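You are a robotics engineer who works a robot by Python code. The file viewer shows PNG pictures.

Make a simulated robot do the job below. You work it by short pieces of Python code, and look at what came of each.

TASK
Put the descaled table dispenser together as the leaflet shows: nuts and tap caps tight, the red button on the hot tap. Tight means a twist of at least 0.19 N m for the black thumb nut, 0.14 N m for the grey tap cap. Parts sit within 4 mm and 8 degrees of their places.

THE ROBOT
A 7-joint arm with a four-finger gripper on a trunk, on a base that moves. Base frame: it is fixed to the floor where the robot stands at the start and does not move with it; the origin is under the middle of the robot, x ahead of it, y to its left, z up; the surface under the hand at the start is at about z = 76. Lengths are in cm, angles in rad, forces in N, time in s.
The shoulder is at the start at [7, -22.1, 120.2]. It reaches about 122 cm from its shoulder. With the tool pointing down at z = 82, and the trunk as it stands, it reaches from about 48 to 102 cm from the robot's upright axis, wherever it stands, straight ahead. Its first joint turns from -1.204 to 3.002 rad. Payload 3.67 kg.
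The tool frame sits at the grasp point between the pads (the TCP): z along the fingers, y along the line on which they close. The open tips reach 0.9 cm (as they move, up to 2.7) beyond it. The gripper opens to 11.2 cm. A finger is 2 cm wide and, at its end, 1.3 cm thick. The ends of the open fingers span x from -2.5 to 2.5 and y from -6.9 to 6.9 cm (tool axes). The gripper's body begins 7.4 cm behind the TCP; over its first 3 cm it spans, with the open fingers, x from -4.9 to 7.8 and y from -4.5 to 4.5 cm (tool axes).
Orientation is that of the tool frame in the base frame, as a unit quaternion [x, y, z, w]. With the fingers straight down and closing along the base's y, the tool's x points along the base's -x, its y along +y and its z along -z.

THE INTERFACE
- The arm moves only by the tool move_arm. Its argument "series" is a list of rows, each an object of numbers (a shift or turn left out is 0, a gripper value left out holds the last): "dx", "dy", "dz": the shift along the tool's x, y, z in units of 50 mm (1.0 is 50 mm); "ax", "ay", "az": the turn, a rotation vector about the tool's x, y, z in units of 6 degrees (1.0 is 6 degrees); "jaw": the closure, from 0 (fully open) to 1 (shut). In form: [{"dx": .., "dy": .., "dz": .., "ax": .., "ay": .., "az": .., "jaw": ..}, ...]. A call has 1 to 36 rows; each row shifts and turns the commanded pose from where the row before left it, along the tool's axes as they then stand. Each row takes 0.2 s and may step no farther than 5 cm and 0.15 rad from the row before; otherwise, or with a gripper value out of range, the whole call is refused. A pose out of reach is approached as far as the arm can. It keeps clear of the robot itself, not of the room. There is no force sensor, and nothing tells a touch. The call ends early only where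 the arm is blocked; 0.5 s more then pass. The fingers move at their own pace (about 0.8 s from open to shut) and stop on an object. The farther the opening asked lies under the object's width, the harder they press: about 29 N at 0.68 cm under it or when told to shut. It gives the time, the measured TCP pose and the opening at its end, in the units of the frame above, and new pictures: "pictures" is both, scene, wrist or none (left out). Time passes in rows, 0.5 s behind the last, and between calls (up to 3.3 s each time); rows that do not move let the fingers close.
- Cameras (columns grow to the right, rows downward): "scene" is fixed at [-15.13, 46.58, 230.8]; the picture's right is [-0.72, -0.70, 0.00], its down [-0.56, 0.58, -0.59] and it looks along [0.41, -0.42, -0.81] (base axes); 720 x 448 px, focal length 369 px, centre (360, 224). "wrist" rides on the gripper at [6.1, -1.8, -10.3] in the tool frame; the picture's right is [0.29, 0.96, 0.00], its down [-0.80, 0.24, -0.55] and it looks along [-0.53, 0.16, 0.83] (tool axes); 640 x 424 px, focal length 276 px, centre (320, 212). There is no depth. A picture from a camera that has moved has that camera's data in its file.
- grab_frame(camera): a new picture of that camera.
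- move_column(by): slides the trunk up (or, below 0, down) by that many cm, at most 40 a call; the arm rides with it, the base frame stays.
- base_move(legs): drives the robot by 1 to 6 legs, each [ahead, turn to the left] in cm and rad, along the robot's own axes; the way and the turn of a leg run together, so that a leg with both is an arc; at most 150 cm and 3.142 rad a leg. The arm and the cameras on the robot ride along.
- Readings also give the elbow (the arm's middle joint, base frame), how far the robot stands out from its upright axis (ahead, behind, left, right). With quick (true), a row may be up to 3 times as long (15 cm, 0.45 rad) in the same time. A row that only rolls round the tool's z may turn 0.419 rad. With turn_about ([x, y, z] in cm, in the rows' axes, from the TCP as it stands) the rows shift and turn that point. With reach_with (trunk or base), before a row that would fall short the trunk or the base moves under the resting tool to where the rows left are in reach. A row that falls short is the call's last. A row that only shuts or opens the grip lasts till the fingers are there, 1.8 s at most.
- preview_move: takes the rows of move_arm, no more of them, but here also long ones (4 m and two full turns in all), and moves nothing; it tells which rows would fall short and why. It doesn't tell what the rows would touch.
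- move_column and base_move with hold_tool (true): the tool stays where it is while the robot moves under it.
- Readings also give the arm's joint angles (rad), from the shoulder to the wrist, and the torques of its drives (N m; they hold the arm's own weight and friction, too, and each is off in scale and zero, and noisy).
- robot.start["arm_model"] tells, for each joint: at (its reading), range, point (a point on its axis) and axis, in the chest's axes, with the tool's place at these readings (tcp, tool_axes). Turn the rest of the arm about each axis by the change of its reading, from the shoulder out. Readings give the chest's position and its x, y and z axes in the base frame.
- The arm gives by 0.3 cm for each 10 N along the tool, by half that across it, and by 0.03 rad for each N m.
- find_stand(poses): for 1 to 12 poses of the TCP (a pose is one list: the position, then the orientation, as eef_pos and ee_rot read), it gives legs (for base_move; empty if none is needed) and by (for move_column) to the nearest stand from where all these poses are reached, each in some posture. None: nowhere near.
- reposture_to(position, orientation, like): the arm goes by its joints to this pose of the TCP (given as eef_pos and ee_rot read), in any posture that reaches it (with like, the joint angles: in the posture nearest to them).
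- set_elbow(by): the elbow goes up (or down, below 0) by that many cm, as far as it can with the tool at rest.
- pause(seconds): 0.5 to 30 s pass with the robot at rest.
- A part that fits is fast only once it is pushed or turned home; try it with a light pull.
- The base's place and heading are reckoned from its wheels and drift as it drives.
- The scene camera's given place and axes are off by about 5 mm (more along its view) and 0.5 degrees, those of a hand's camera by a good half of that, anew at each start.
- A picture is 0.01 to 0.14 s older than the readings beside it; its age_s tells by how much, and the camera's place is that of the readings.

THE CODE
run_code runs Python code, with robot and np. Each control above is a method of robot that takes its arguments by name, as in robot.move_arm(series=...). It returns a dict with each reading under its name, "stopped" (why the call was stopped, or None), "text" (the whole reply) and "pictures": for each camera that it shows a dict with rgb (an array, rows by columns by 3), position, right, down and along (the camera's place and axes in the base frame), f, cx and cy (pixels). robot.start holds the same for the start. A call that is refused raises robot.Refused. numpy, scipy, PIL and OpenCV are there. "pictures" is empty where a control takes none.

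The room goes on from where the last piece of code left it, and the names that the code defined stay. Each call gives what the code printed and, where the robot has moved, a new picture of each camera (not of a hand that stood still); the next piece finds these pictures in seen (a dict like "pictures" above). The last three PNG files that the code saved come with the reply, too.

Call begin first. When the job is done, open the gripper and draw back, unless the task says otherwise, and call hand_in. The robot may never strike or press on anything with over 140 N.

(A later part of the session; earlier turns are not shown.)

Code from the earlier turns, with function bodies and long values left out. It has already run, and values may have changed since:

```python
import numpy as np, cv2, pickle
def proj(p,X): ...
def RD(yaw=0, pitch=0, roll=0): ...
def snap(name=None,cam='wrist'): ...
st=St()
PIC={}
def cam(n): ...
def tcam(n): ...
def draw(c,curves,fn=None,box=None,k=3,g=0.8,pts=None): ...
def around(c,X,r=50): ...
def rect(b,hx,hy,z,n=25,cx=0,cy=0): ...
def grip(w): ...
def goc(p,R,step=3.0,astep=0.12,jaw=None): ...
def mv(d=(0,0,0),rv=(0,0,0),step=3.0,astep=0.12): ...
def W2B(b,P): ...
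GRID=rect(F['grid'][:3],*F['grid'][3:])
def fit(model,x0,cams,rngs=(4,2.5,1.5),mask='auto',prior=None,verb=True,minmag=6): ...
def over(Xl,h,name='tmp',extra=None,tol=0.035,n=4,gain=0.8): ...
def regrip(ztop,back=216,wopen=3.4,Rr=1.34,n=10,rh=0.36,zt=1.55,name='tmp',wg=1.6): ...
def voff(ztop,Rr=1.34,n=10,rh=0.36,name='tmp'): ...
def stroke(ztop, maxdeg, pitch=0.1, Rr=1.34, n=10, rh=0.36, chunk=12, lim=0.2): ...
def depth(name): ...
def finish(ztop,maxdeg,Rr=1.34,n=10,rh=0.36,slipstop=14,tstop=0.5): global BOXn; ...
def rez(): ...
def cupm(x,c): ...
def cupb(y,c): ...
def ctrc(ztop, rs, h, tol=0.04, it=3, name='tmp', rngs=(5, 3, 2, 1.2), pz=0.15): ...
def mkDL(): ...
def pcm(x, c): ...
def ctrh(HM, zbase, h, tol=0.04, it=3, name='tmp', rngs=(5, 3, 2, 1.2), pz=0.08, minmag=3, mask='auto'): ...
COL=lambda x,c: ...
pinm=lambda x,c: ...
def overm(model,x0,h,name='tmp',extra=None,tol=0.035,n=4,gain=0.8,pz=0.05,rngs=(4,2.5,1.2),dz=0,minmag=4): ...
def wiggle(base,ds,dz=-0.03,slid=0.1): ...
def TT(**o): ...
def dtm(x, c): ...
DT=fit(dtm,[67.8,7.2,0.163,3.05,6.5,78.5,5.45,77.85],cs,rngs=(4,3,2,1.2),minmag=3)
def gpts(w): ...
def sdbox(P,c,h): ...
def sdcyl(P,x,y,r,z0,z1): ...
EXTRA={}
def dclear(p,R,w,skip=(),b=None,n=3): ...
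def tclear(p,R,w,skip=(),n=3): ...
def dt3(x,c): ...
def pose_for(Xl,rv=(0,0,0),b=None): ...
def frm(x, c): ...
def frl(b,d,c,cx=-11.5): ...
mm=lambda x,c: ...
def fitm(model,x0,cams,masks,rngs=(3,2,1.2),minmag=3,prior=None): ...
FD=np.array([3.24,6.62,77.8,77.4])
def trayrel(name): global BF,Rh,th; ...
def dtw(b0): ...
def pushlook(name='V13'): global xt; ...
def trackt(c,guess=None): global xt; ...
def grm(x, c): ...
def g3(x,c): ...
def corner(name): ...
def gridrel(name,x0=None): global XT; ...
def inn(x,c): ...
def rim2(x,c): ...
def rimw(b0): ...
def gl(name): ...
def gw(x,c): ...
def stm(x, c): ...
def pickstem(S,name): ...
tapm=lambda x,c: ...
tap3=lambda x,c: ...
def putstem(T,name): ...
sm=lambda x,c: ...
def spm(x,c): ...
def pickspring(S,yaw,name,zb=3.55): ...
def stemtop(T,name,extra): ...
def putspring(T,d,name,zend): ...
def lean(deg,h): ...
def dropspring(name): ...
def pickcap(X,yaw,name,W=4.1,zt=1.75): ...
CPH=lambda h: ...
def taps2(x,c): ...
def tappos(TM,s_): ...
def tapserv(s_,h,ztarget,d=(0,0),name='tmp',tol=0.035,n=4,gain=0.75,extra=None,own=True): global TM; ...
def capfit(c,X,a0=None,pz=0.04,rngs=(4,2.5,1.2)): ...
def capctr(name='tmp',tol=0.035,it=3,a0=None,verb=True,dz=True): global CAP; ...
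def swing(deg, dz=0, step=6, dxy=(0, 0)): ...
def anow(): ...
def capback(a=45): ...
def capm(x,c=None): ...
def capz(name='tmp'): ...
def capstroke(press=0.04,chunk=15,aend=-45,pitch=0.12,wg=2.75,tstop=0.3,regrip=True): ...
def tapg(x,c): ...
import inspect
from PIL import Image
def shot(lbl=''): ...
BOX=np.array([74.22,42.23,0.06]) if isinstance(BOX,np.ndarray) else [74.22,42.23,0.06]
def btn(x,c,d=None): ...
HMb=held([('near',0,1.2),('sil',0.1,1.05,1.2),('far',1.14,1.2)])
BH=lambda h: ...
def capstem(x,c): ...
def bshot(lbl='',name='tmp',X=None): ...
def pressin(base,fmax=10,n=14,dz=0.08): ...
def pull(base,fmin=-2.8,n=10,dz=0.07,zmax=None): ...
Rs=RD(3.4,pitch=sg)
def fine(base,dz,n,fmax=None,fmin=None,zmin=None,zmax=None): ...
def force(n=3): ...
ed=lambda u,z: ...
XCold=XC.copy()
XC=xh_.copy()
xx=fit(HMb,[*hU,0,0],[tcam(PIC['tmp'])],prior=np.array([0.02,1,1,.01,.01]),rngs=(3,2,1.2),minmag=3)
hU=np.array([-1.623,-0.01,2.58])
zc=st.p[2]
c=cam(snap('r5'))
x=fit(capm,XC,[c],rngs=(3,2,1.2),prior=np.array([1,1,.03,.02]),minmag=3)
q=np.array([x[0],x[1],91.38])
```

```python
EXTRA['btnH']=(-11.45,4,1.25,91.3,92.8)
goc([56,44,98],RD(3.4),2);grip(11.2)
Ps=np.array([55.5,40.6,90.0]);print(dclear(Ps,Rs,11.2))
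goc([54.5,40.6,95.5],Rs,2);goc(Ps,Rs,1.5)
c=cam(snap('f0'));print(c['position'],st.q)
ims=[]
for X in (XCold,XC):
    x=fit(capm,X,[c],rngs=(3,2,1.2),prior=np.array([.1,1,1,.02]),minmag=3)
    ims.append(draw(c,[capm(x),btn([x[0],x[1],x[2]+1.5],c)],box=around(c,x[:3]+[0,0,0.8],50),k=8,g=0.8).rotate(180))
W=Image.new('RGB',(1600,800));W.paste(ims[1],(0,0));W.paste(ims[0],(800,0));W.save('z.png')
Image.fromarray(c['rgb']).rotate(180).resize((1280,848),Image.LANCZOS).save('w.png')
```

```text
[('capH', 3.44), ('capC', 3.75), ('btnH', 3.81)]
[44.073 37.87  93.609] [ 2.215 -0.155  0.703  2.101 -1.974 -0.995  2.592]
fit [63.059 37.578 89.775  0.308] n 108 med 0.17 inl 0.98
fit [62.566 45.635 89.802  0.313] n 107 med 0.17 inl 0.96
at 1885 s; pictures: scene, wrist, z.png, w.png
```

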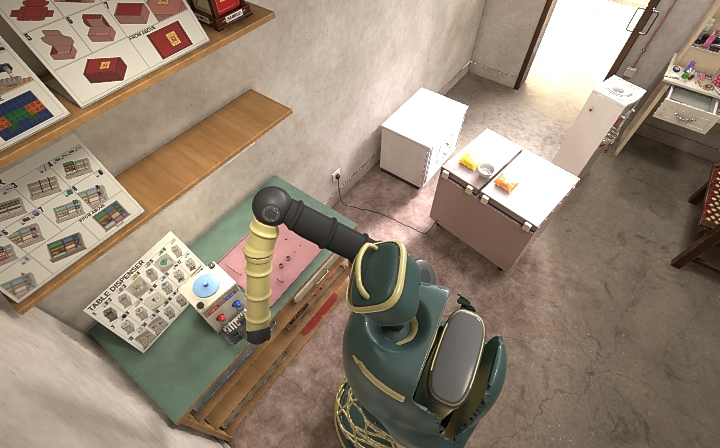

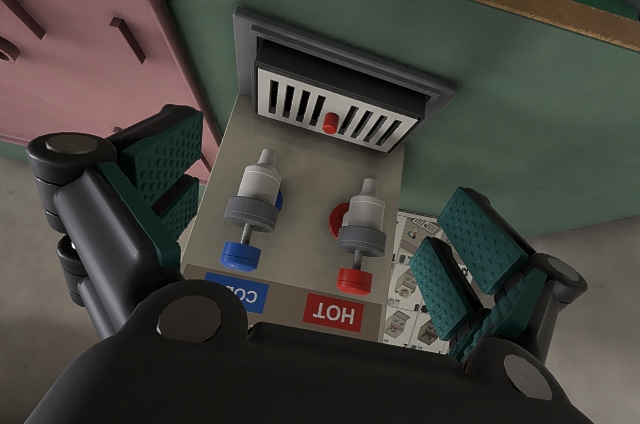

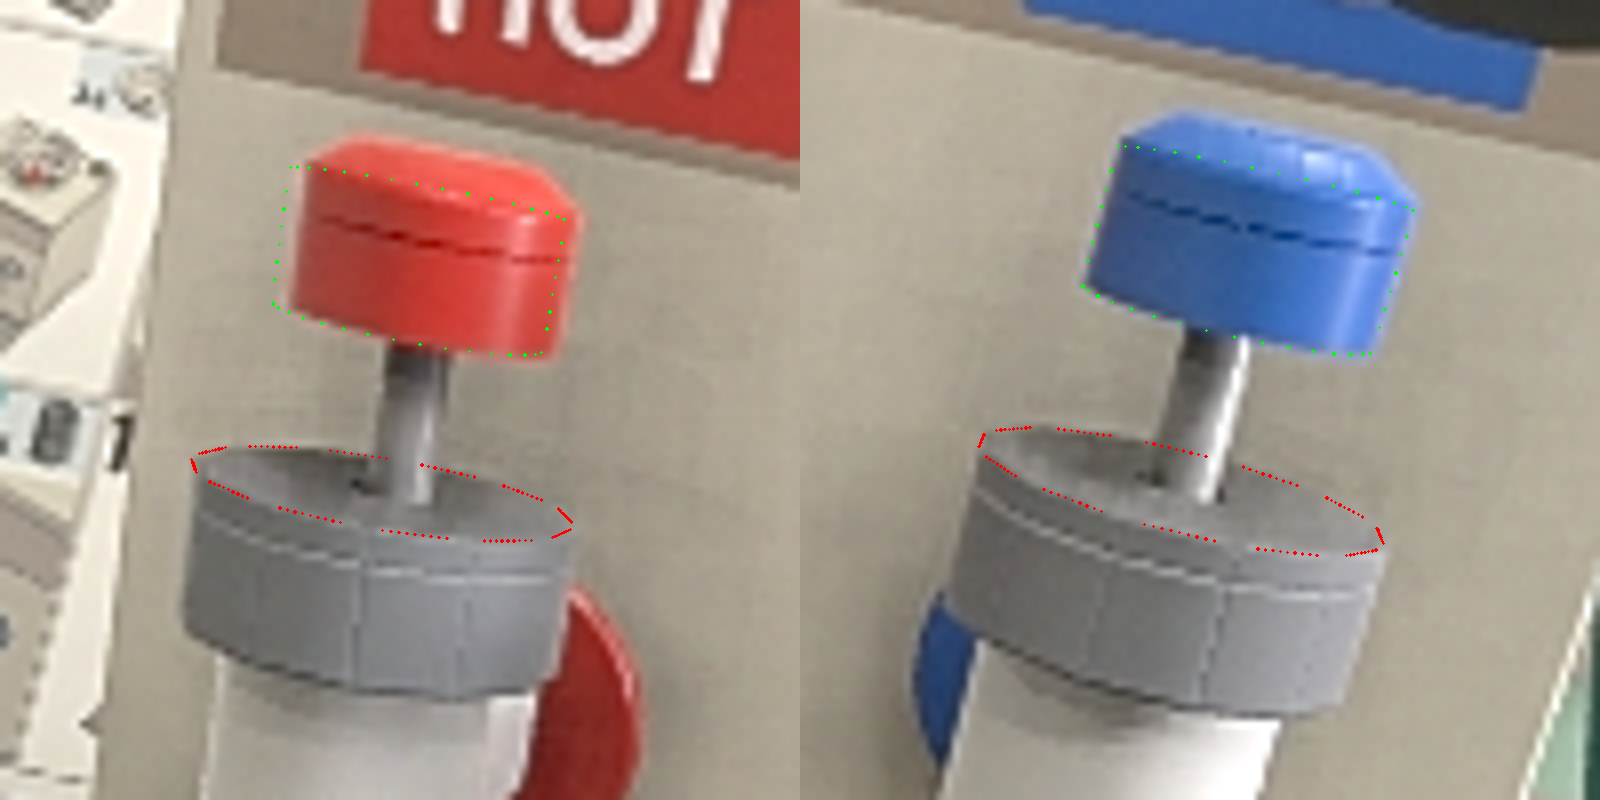

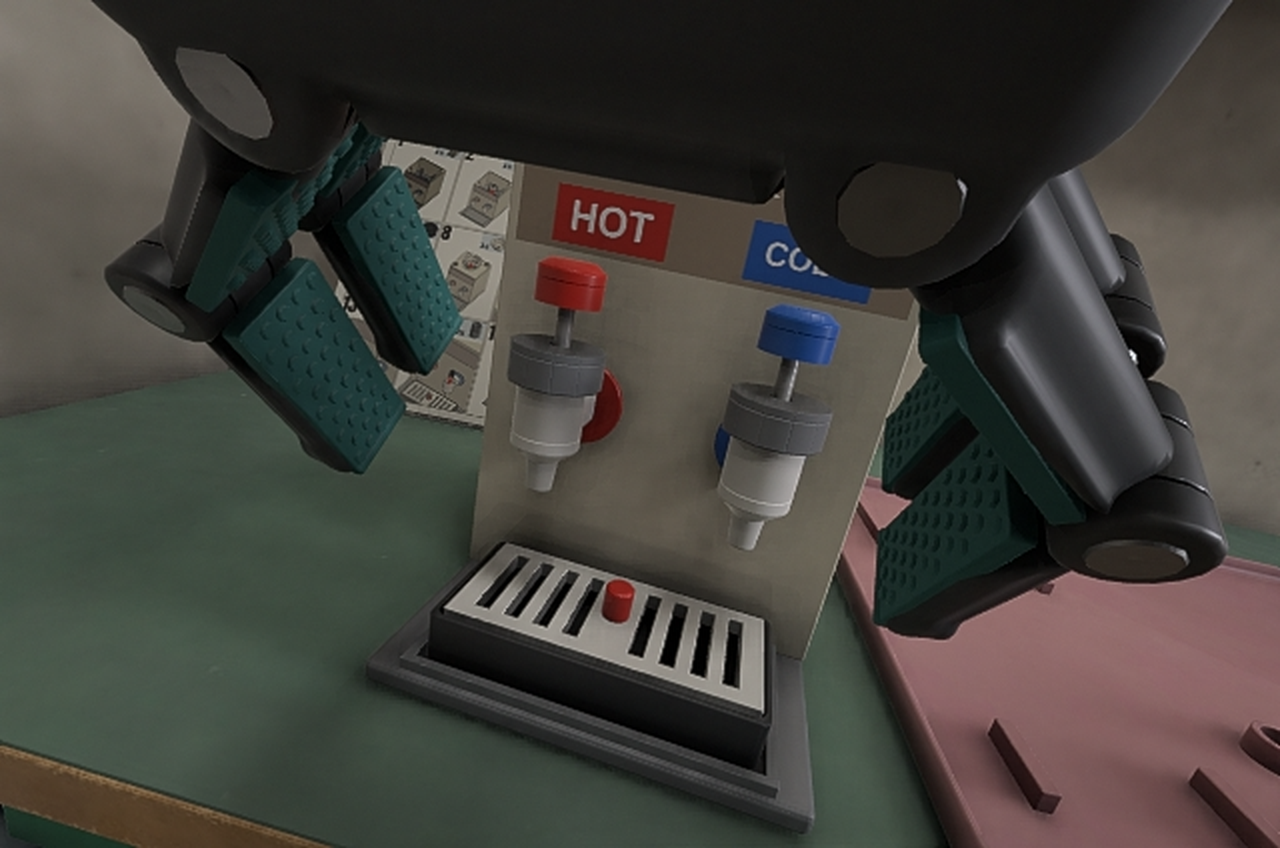

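```python
goc([54.5,40.6,95.5],Rs,1.5);goc([55,41,99],RD(3.4),2);rez();snap('f1')
P=np.array([60.5,41.2,98.5]);print(dclear(P,RD(3.4),11.2));goc(P,RD(3.4),2);snap('f2')
W=Image.new('RGB',(1800,1500))
g=np.array([63.0,41.6,78.5])
for i,k in enumerate(['f0','f1','f2']):
    c=cam(k);uv=proj(c,g[None])[0]
    im=draw(c,[],box=(int(uv[0]-120),int(uv[1]-60),int(uv[0]+120),int(uv[1]+65)),k=4 if i else 4,g=0.6)
    W.paste(im,(0 if i<2 else 840,500*i if i<2 else 1000)) if False else W.paste(im,(0,500*i))
W.crop((0,0,960,1500)).save('z.png')
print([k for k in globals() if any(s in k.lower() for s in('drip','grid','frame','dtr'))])
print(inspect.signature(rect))
```

```text
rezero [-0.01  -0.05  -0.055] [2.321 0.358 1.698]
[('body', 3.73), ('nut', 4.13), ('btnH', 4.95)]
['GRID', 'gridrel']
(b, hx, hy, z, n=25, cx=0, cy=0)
at 1892 s; pictures: scene, wrist, z.png
```

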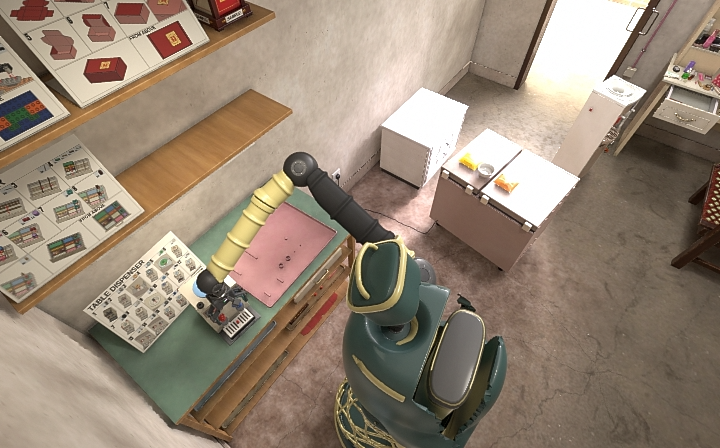

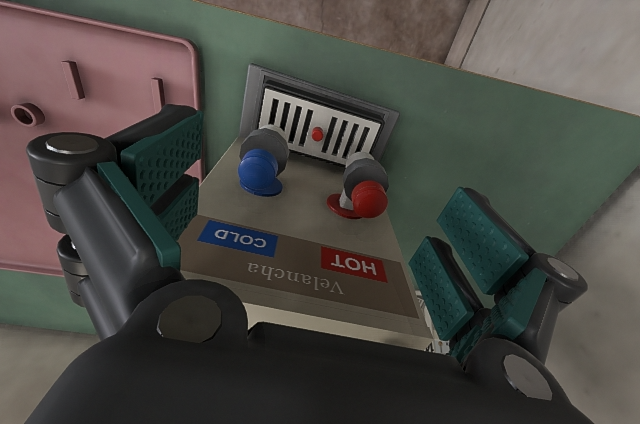

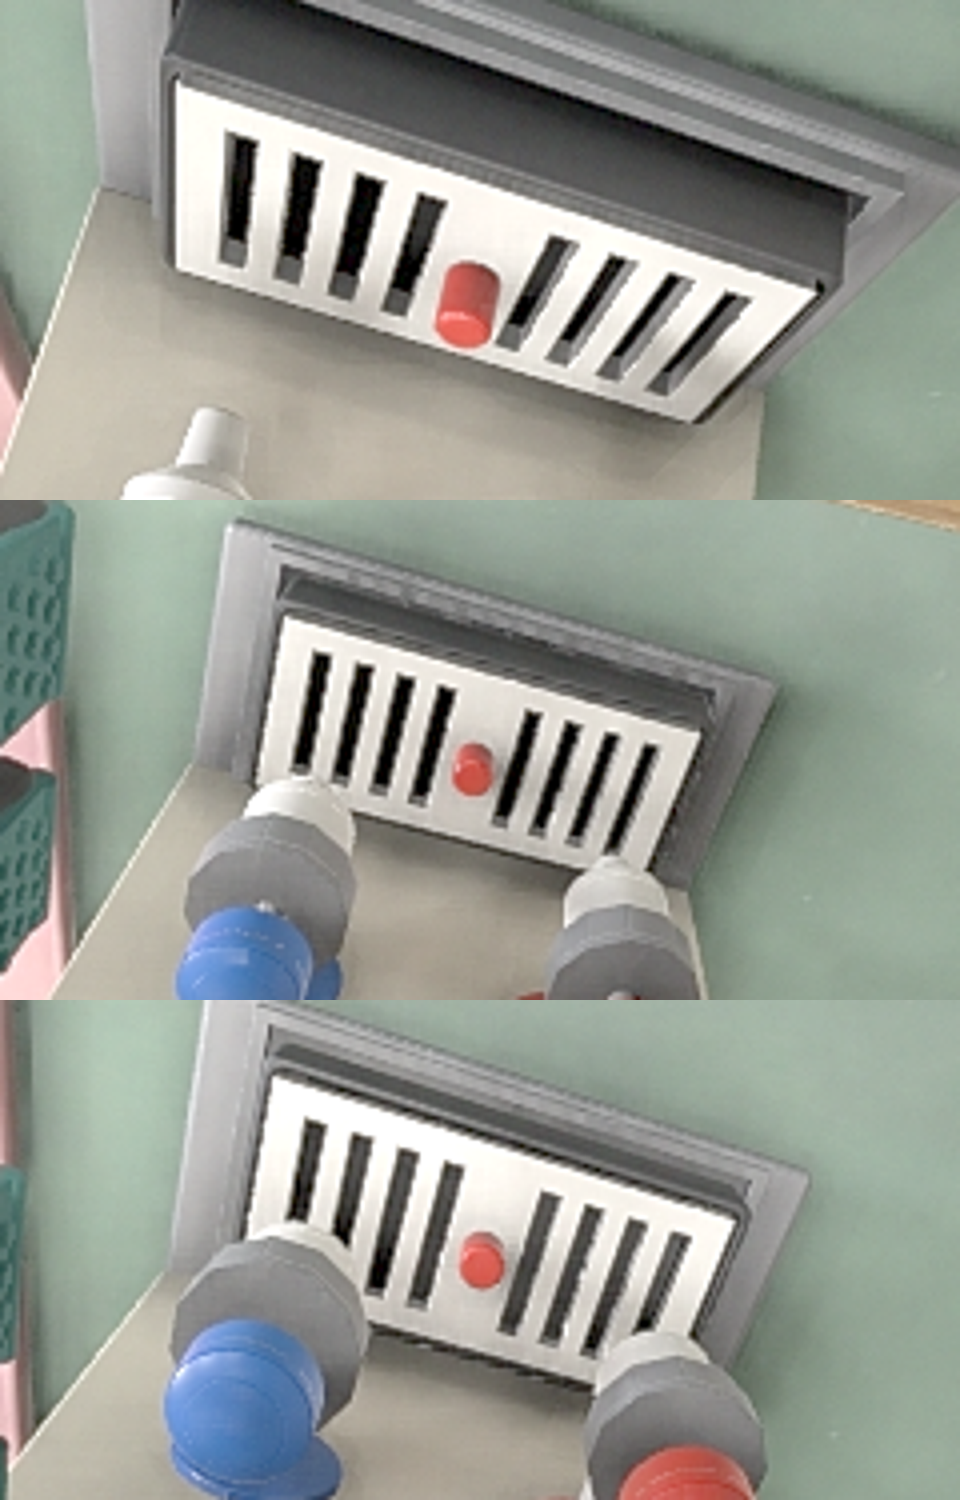

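```python
print(GRID)
# side view from the left (+y), camera looking toward -y
for yaw in (-86.6,93.4): print(yaw,RD(yaw).apply([1,0,0]))
R=RD(-86.6);P=np.array([59.0,54.5,90.0]);print(dclear(P,R,11.2))
for P in ([59.0,54.5,90.0],[58.5,54,88],[60,55,88]): print(P,dclear(np.array(P),R,11.2))
```

```text
(array([[75.642, 14.751, 77.294],
       [75.838, 14.781, 77.294],
       [76.034, 14.811, 77.294],
       [76.229, 14.841, 77.294],
       [76.425, 14.871, 77.294],
       [76.621, 14.901, 77.294],
       [76.816, 14.931, 77.294],
       [77.012, 14.961, 77.294],
       [77.208, 14.991, 77.294],
       [77.404, 15.021, 77.294],
       [77.599, 15.051, 77.294],
       [77.795, 15.081, 77.294],
       [77.991, 15.111, 77.294],
       [78.187, 15.141, 77.294],
       [78.382, 15.171, 77.294],
       [78.578, 15.201, 77.294],
       [78.774, 15.231, 77.294],
       [78.969, 15.261, 77.294],
       [79.165, 15.291, 77.294],
       [79.361, 15.321, 77.294],
       [79.557, 15.351, 77.294],
       [79.752, 15.381, 77.294],
       [79.948, 15.411, 77.294],
       [80.144, 15.441, 77.294],
       [80.339, 15.471, 77.294],
       [80.549, 16.245, 77.294],
       [80.481, 16.688, 77.294],
       [80.413, 17.132, 77.294],
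       [80.345, 17.575, 77.294],
       [80.277, 18.018, 77.294],
       [80.209, 18.461, 77.294],
       [80.141, 18.904, 77.294],
       [80.073, 19.347, 77.294],
       [80.005, 19.79 , 77.294],
       [79.937, 20.233, 77.294],
       [79.869, 20.676, 77.294],
       [79.801, 21.119, 77.294],
       [79.733, 21.562, 77.294],
       [79.665, 22.005, 77.294],
       [79.597, 22.448, 77.294],
       [79.529, 22.891, 77.294],
       [79.461, 23.334, 77.294],
       [79.393, 23.777, 77.294],
       [79.325, 24.22 , 77.294],
       [79.257, 24.663, 77.294],
       [79.189, 25.106, 77.294],
       [79.121, 25.55 , 77.294],
       [79.053, 25.993, 77.294],
       [78.985, 26.436, 77.294],
       [78.917, 26.879, 77.294],
       [78.486, 27.555, 77.294],
       [78.29 , 27.525, 77.294],
       [78.094, 27.495, 77.294],
       [77.899, 27.464, 77.294],
       [77.703, 27.434, 77.294],
       [77.507, 27.404, 77.294],
       [77.312, 27.374, 77.294],
       [77.116, 27.344, 77.294],
       [76.92 , 27.314, 77.294],
       [76.724, 27.284, 77.294],
       [76.529, 27.254, 77.294],
       [76.333, 27.224, 77.294],
       [76.137, 27.194, 77.294],
       [75.941, 27.164, 77.294],
       [75.746, 27.134, 77.294],
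       [75.55 , 27.104, 77.294],
       [75.354, 27.074, 77.294],
       [75.159, 27.044, 77.294],
       [74.963, 27.014, 77.294],
       [74.767, 26.984, 77.294],
       [74.571, 26.954, 77.294],
       [74.376, 26.924, 77.294],
       [74.18 , 26.894, 77.294],
       [73.984, 26.864, 77.294],
       [73.789, 26.834, 77.294],
       [73.579, 26.06 , 77.294],
       [73.647, 25.617, 77.294],
       [73.715, 25.174, 77.294],
       [73.783, 24.731, 77.294],
       [73.851, 24.288, 77.294],
       [73.919, 23.845, 77.294],
       [73.987, 23.402, 77.294],
       [74.055, 22.958, 77.294],
       [74.123, 22.515, 77.294],
       [74.191, 22.072, 77.294],
       [74.259, 21.629, 77.294],
       [74.327, 21.186, 77.294],
       [74.395, 20.743, 77.294],
       [74.463, 20.3  , 77.294],
       [74.531, 19.857, 77.294],
       [74.599, 19.414, 77.294],
       [74.667, 18.971, 77.294],
       [74.735, 18.528, 77.294],
       [74.803, 18.085, 77.294],
       [74.871, 17.642, 77.294],
       [74.939, 17.199, 77.294],
       [75.007, 16.756, 77.294],
       [75.075, 16.313, 77.294],
       [75.143, 15.87 , 77.294],
       [75.211, 15.427, 77.294]]), array([[ 0.988,  0.152,  0.   ],
       [ 0.988,  0.152,  0.   ],
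       [ 0.988,  0.152,  0.   ],
       [ 0.988,  0.152,  0.   ],
       [ 0.988,  0.152,  0.   ],
       [ 0.988,  0.152,  0.   ],
       [ 0.988,  0.152,  0.   ],
       [ 0.988,  0.152,  0.   ],
       [ 0.988,  0.152,  0.   ],
       [ 0.988,  0.152,  0.   ],
       [ 0.988,  0.152,  0.   ],
       [ 0.988,  0.152,  0.   ],
       [ 0.988,  0.152,  0.   ],
       [ 0.988,  0.152,  0.   ],
       [ 0.988,  0.152,  0.   ],
       [ 0.988,  0.152,  0.   ],
       [ 0.988,  0.152,  0.   ],
       [ 0.988,  0.152,  0.   ],
       [ 0.988,  0.152,  0.   ],
       [ 0.988,  0.152,  0.   ],
       [ 0.988,  0.152,  0.   ],
       [ 0.988,  0.152,  0.   ],
       [ 0.988,  0.152,  0.   ],
       [ 0.988,  0.152,  0.   ],
       [ 0.988,  0.152,  0.   ],
       [-0.152,  0.988,  0.   ],
       [-0.152,  0.988,  0.   ],
       [-0.152,  0.988,  0.   ],
       [-0.152,  0.988,  0.   ],
       [-0.152,  0.988,  0.   ],
       [-0.152,  0.988,  0.   ],
       [-0.152,  0.988,  0.   ],
       [-0.152,  0.988,  0.   ],
       [-0.152,  0.988,  0.   ],
       [-0.152,  0.988,  0.   ],
       [-0.152,  0.988,  0.   ],
       [-0.152,  0.988,  0.   ],
       [-0.152,  0.988,  0.   ],
       [-0.152,  0.988,  0.   ],
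       [-0.152,  0.988,  0.   ],
       [-0.152,  0.988,  0.   ],
       [-0.152,  0.988,  0.   ],
       [-0.152,  0.988,  0.   ],
       [-0.152,  0.988,  0.   ],
       [-0.152,  0.988,  0.   ],
       [-0.152,  0.988,  0.   ],
       [-0.152,  0.988,  0.   ],
       [-0.152,  0.988,  0.   ],
       [-0.152,  0.988,  0.   ],
       [-0.152,  0.988,  0.   ],
       [-0.988, -0.152,  0.   ],
       [-0.988, -0.152,  0.   ],
       [-0.988, -0.152,  0.   ],
       [-0.988, -0.152,  0.   ],
       [-0.988, -0.152,  0.   ],
       [-0.988, -0.152,  0.   ],
       [-0.988, -0.152,  0.   ],
       [-0.988, -0.152,  0.   ],
       [-0.988, -0.152,  0.   ],
       [-0.988, -0.152,  0.   ],
       [-0.988, -0.152,  0.   ],
       [-0.988, -0.152,  0.   ],
       [-0.988, -0.152,  0.   ],
       [-0.988, -0.152,  0.   ],
       [-0.988, -0.152,  0.   ],
       [-0.988, -0.152,  0.   ],
       [-0.988, -0.152,  0.   ],
       [-0.988, -0.152,  0.   ],
       [-0.988, -0.152,  0.   ],
       [-0.988, -0.152,  0.   ],
       [-0.988, -0.152,  0.   ],
       [-0.988, -0.152,  0.   ],
       [-0.988, -0.152,  0.   ],
       [-0.988, -0.152,  0.   ],
       [-0.988, -0.152,  0.   ],
       [ 0.152, -0.988,  0.   ],
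       [ 0.152, -0.988,  0.   ],
       [ 0.152, -0.988,  0.   ],
       [ 0.152, -0.988,  0.   ],
       [ 0.152, -0.988,  0.   ],
       [ 0.152, -0.988,  0.   ],
       [ 0.152, -0.988,  0.   ],
       [ 0.152, -0.988,  0.   ],
       [ 0.152, -0.988,  0.   ],
       [ 0.152, -0.988,  0.   ],
       [ 0.152, -0.988,  0.   ],
       [ 0.152, -0.988,  0.   ],
       [ 0.152, -0.988,  0.   ],
       [ 0.152, -0.988,  0.   ],
       [ 0.152, -0.988,  0.   ],
       [ 0.152, -0.988,  0.   ],
       [ 0.152, -0.988,  0.   ],
       [ 0.152, -0.988,  0.   ],
       [ 0.152, -0.988,  0.   ],
       [ 0.152, -0.988,  0.   ],
       [ 0.152, -0.988,  0.   ],
       [ 0.152, -0.988,  0.   ],
       [ 0.152, -0.988,  0.   ],
       [ 0.152, -0.988,  0.   ],
       [ 0.152, -0.988,  0.   ]]))
-86.6 [-0.059  0.998  0.   ]
93.4 [ 0.059 -0.998  0.   ]
[('body', 1.89), ('nut', 2.81), ('tapH', 4.96)]
[59.0, 54.5, 90.0] [('body', 1.89), ('nut', 2.81), ('tapH', 4.96)]
[58.5, 54, 88] [('body', 1.42), ('nut', 3.12), ('btnH', 3.64)]
[60, 55, 88] [('body', 0.92), ('nut', 1.99), ('btnH', 4.32)]
at 1892 s; pictures: none, as the robot has not moved
```

```python
goc([57,36,99],RD(3.4),2.5);goc([59,24,97],RD(3.4),3);R=RD(93.4);goc([59,24,97],R,3)
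P=np.array([61.5,26.5,86.5]);print(dclear(P,R,11.2),tclear(P,R,11.2));goc(P,R,2);rez();snap('f3')
c=cam('f3');print(c['position'],FD,DT)
g=np.array([63.0,38.5,78.3]);uv=proj(c,g[None])[0]
draw(c,[],box=(int(uv[0]-90),int(uv[1]-70),int(uv[0]+90),int(uv[1]+80)),k=7,g=0.55).save('z.png')
```

```text
[('body', 1.66), ('btnC', 4.92), ('capC', 5.81)] [('rim', 7.75), ('floor', 9.19), ('sockB', 15.44)]
rezero [ 0.025 -0.045  0.035] [-3.504 -0.834 -3.466]
[63.933 20.062 96.816] [ 3.24  6.62 77.8  77.4 ] [67.905  7.258  0.169  3.077  6.47  78.701  5.44  78.075]
at 1903 s; pictures: scene, wrist, z.png
```

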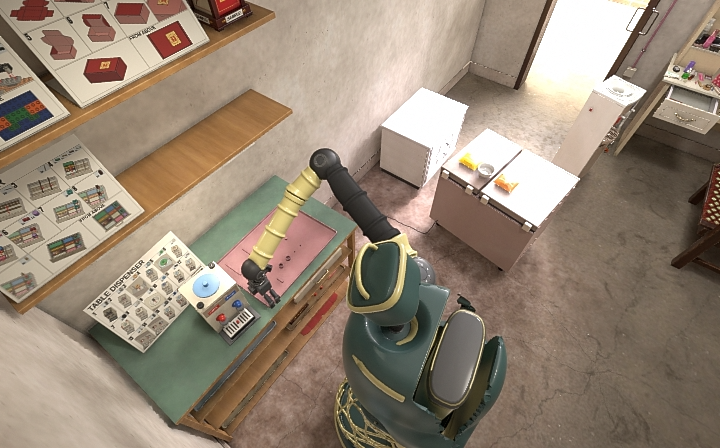

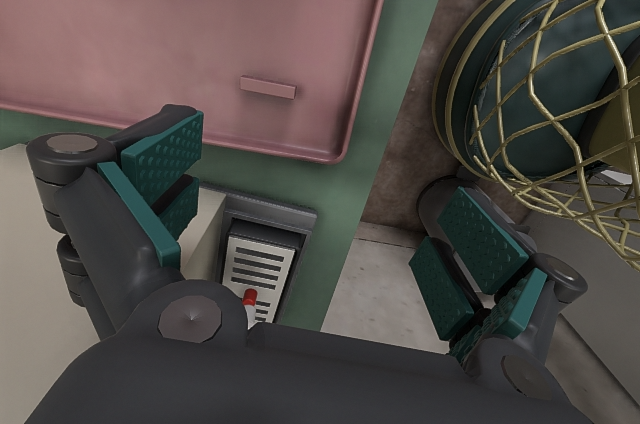

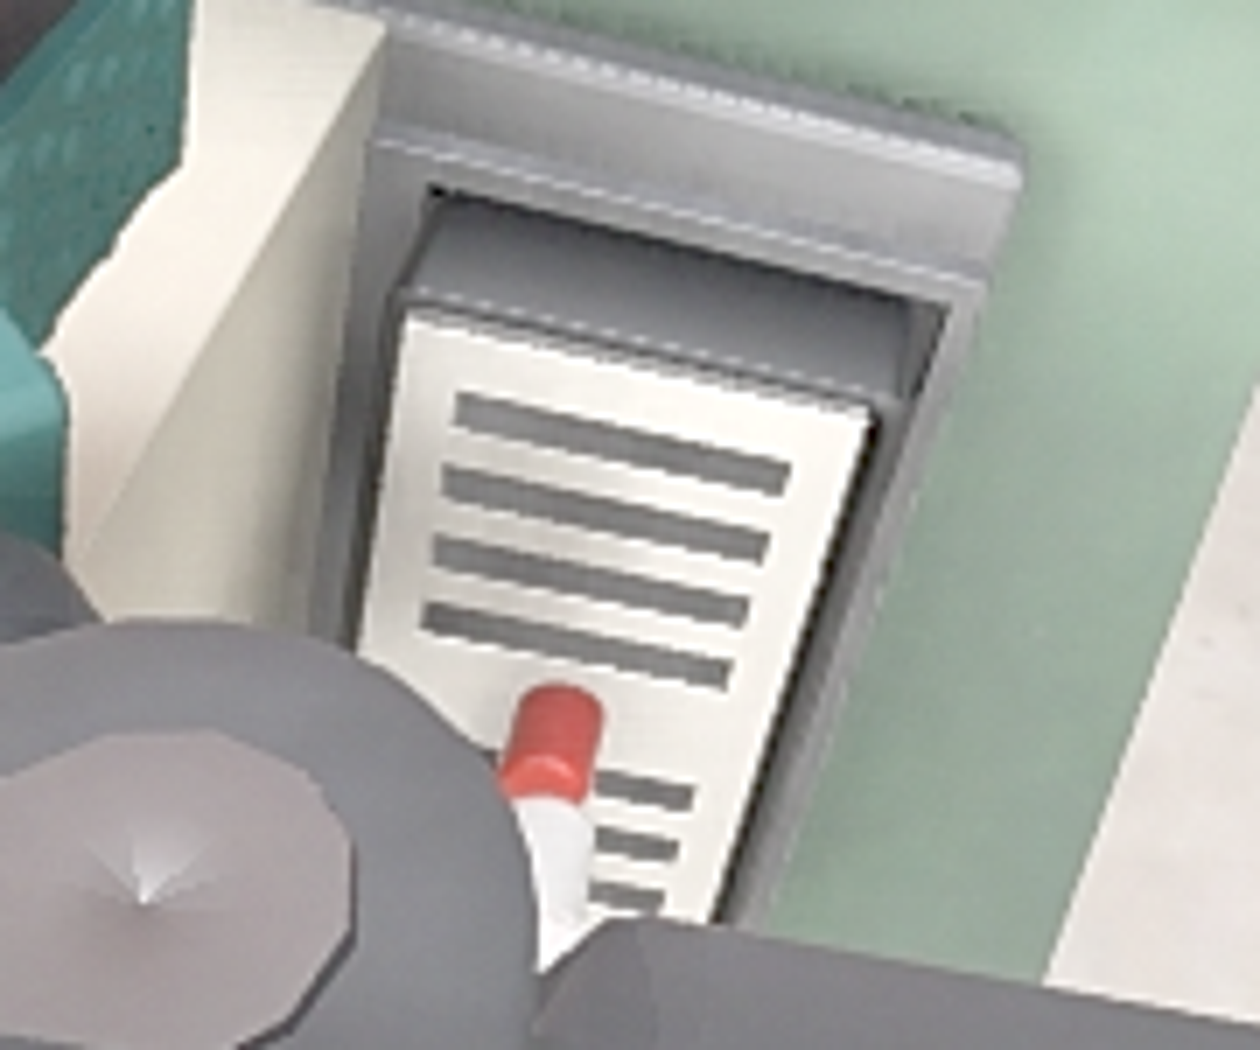

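```python
u0,v0=int(uv[0]-90),int(uv[1]-70)
def bp(U,V,z,c=c):
    u,v=u0+U/7-0.5+0.5,v0+V/7
    d=c['along']+c['right']*(u-c['cx'])/c['f']+c['down']*(v-c['cy'])/c['f'];P=c['position']+d*(z-c['position'][2])/d[2]
    return np.array(W2B(np.array(BOX),P))[:2]
pts={'rec back':(428,185,77.8),'rec front':(947,304,77.8),'tray back':(440,198,77.8),'tray front':(912,305,77.8),'traytop back':(393,290,79.27),'traytop front':(900,402,79.27),'grid back':(407,315,79.53),'grid front':(868,412,79.53),'knob':(546,783,80.84),'wall':(372,145,77.8),'frame front':(985,285,77.8)}
for k,v in pts.items(): print(k,bp(*v))
# joint fit in the top views
for k in ('f1','f2','f0','f3'):
    c_=cam(k)
    xg_=fit(lambda x,c: rect(x[:3],2.7,6.11,79.53,20),[63.07,41.62,0.06],[c_],rngs=(3,2,1.2),minmag=6,verb=False)
    if k!='f3':
        a_=fit(capm,XCold,[c_],rngs=(3,2,1.2),prior=np.array([1,1,.02,.02]),minmag=3,verb=False);b_=fit(capm,XC,[c_],rngs=(3,2,1.2),prior=np.array([1,1,.02,.02]),minmag=3,verb=False)
        print(k,'grid',xg_,'grid - taps mid',xg_[:2]-(a_[:2]+b_[:2])/2,'tap yaw',np.arctan2(a_[0]-b_[0],b_[1]-a_[1]))
    else: print(k,xg_)
```

```text
rec back [-8.205 -6.833]
rec front [-14.614  -6.859]
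tray back [-8.365 -6.682]
tray front [-14.2    -6.719]
traytop back [-8.25  -6.381]
traytop front [-14.223  -6.402]
grid back [-8.49  -6.288]
grid front [-13.86   -6.368]
knob [-11.234  -0.327]
wall [-7.505 -7.222]
frame front [-14.988  -7.28 ]
f1 grid [63.132 41.459  0.063] grid - taps mid [0.263 0.012] tap yaw 0.04442538730625944
f2 grid [62.997 41.617  0.062] grid - taps mid [0.235 0.043] tap yaw 0.05633737229283148
f0 grid [62.854 41.595  0.062] grid - taps mid [0.519 0.125] tap yaw 0.0585012930796284
f3 [63.043 41.43   0.065]
at 1903 s; pictures: none, as the robot has not moved
```

```python
goc([58,24,97],RD(93.4),2.5);goc([58,24,100],RD(3.4),3);goc([58,32,108],RD(3.4),3);goc([66,42,110],RD(3.4),3)
c=cam(snap('f4'))
Image.fromarray((255*(c['rgb']/255.)**0.75).astype('uint8')).rotate(180).resize((1280,848),Image.LANCZOS).save('w.png')
goc([56,34,110],RD(3.4),3);goc([55,15,105],RD(3.4),3);grip(11.2)
r=robot.pause(seconds=3);print(r['text'][:400])
s=robot.grab_frame(camera='scene')['pictures']['scene']['rgb']
s0=robot.start['pictures']['scene']['rgb']
W=Image.new('RGB',(1440,896));W.paste(Image.fromarray(s0),(0,0));W.paste(Image.fromarray(s),(720,0))
W.paste(Image.fromarray(s0).crop((130,190,370,340)).resize((720,448),Image.LANCZOS),(0,448));W.paste(Image.fromarray(s).crop((130,190,370,340)).resize((720,448),Image.LANCZOS),(720,448));W.save('z.png')
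```

```text
time: 1917.5
eef_pos: [54.99, 15.07, 104.86]
ee_rot: [-0.029, 1.0, 0.0, -0.001]
gripper_width: 11.23
joint angles: [2.407, 0.721, 0.773, 2.29, -1.187, -1.08, 1.496]
joint torques: [29.55, -11.67, 12.62, -6.78, 0.02, -0.13, 0.07]
elbow: [50.94, -27.87, 148.41]
trunk travel left (down, up): [-64.8, 19.2]
robot x, y, heading: [-1.02, 11.77, 0.33]
stands out: [59.9, 28.0, 30.0, 64.1]
chest position: [
at 1917 s; pictures: scene, wrist, w.png, z.png
```

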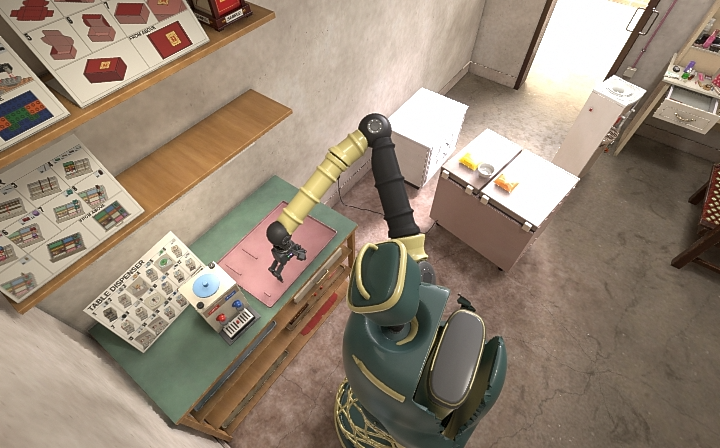

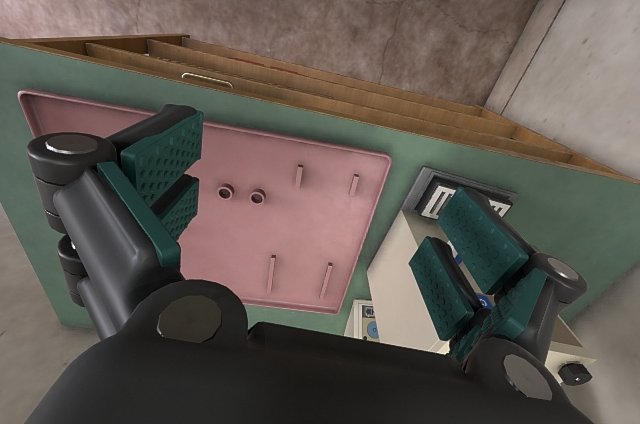

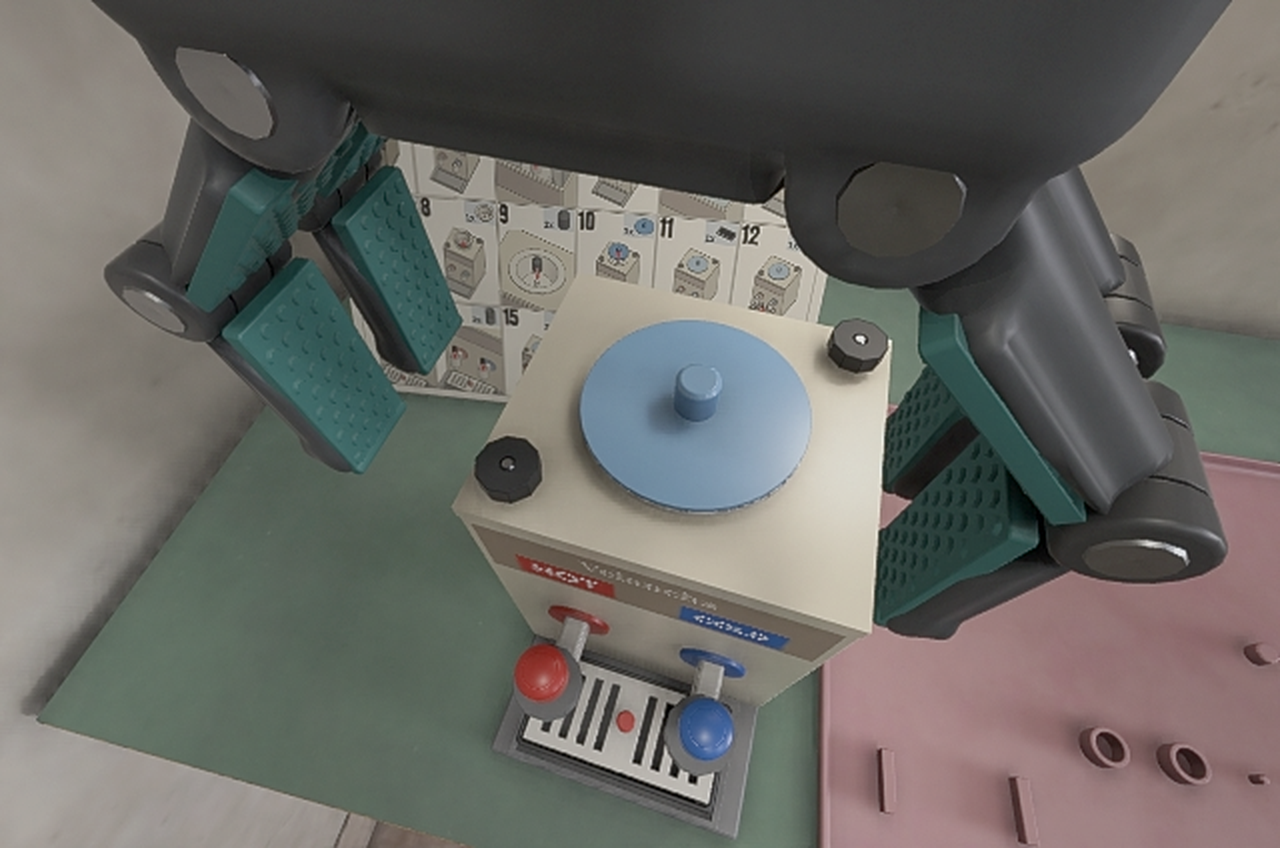

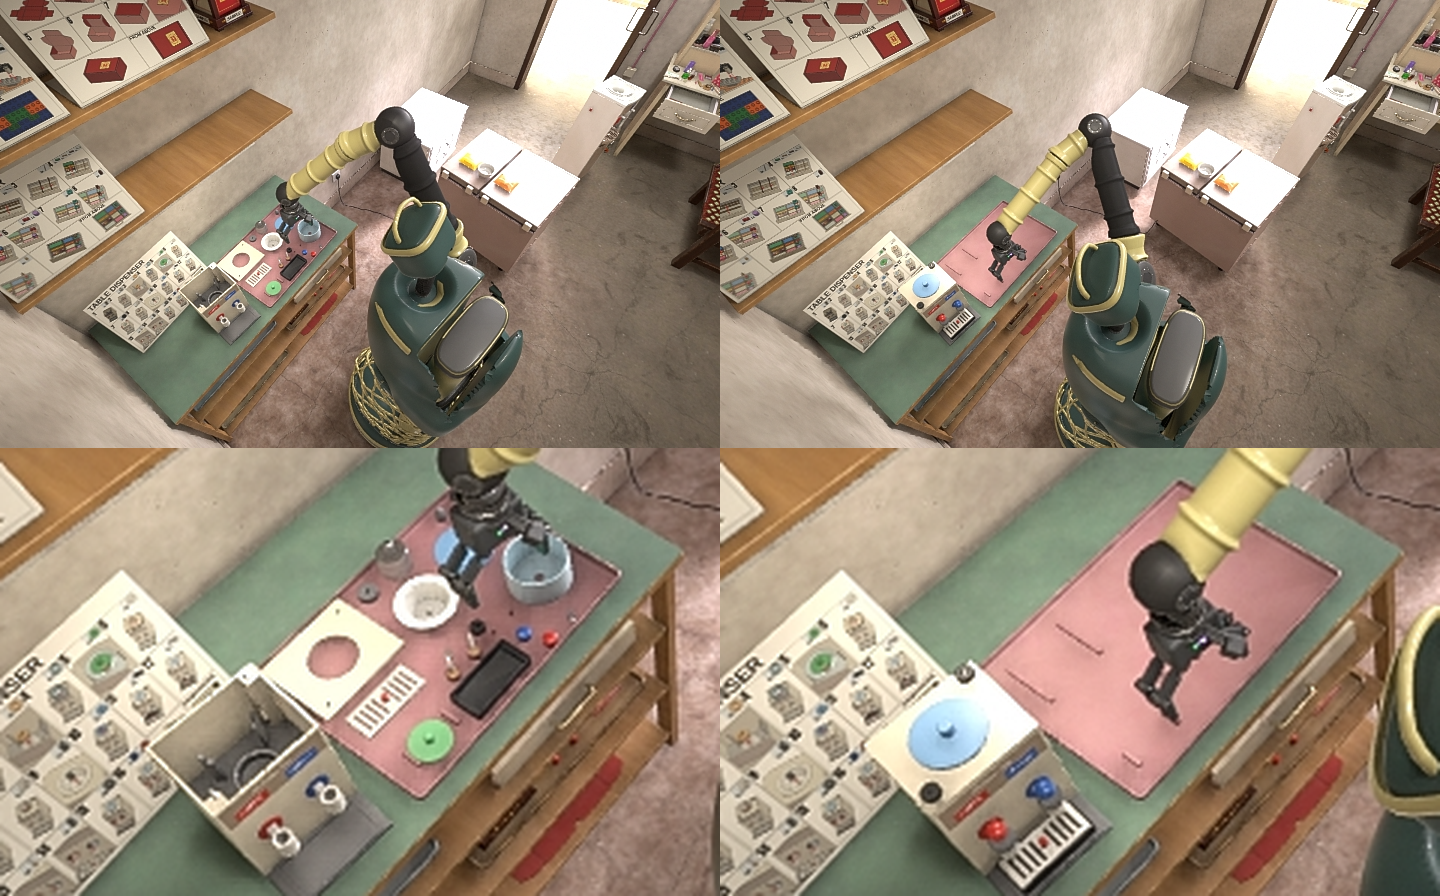

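Request:
hand_in()

```text
Handed in.
```

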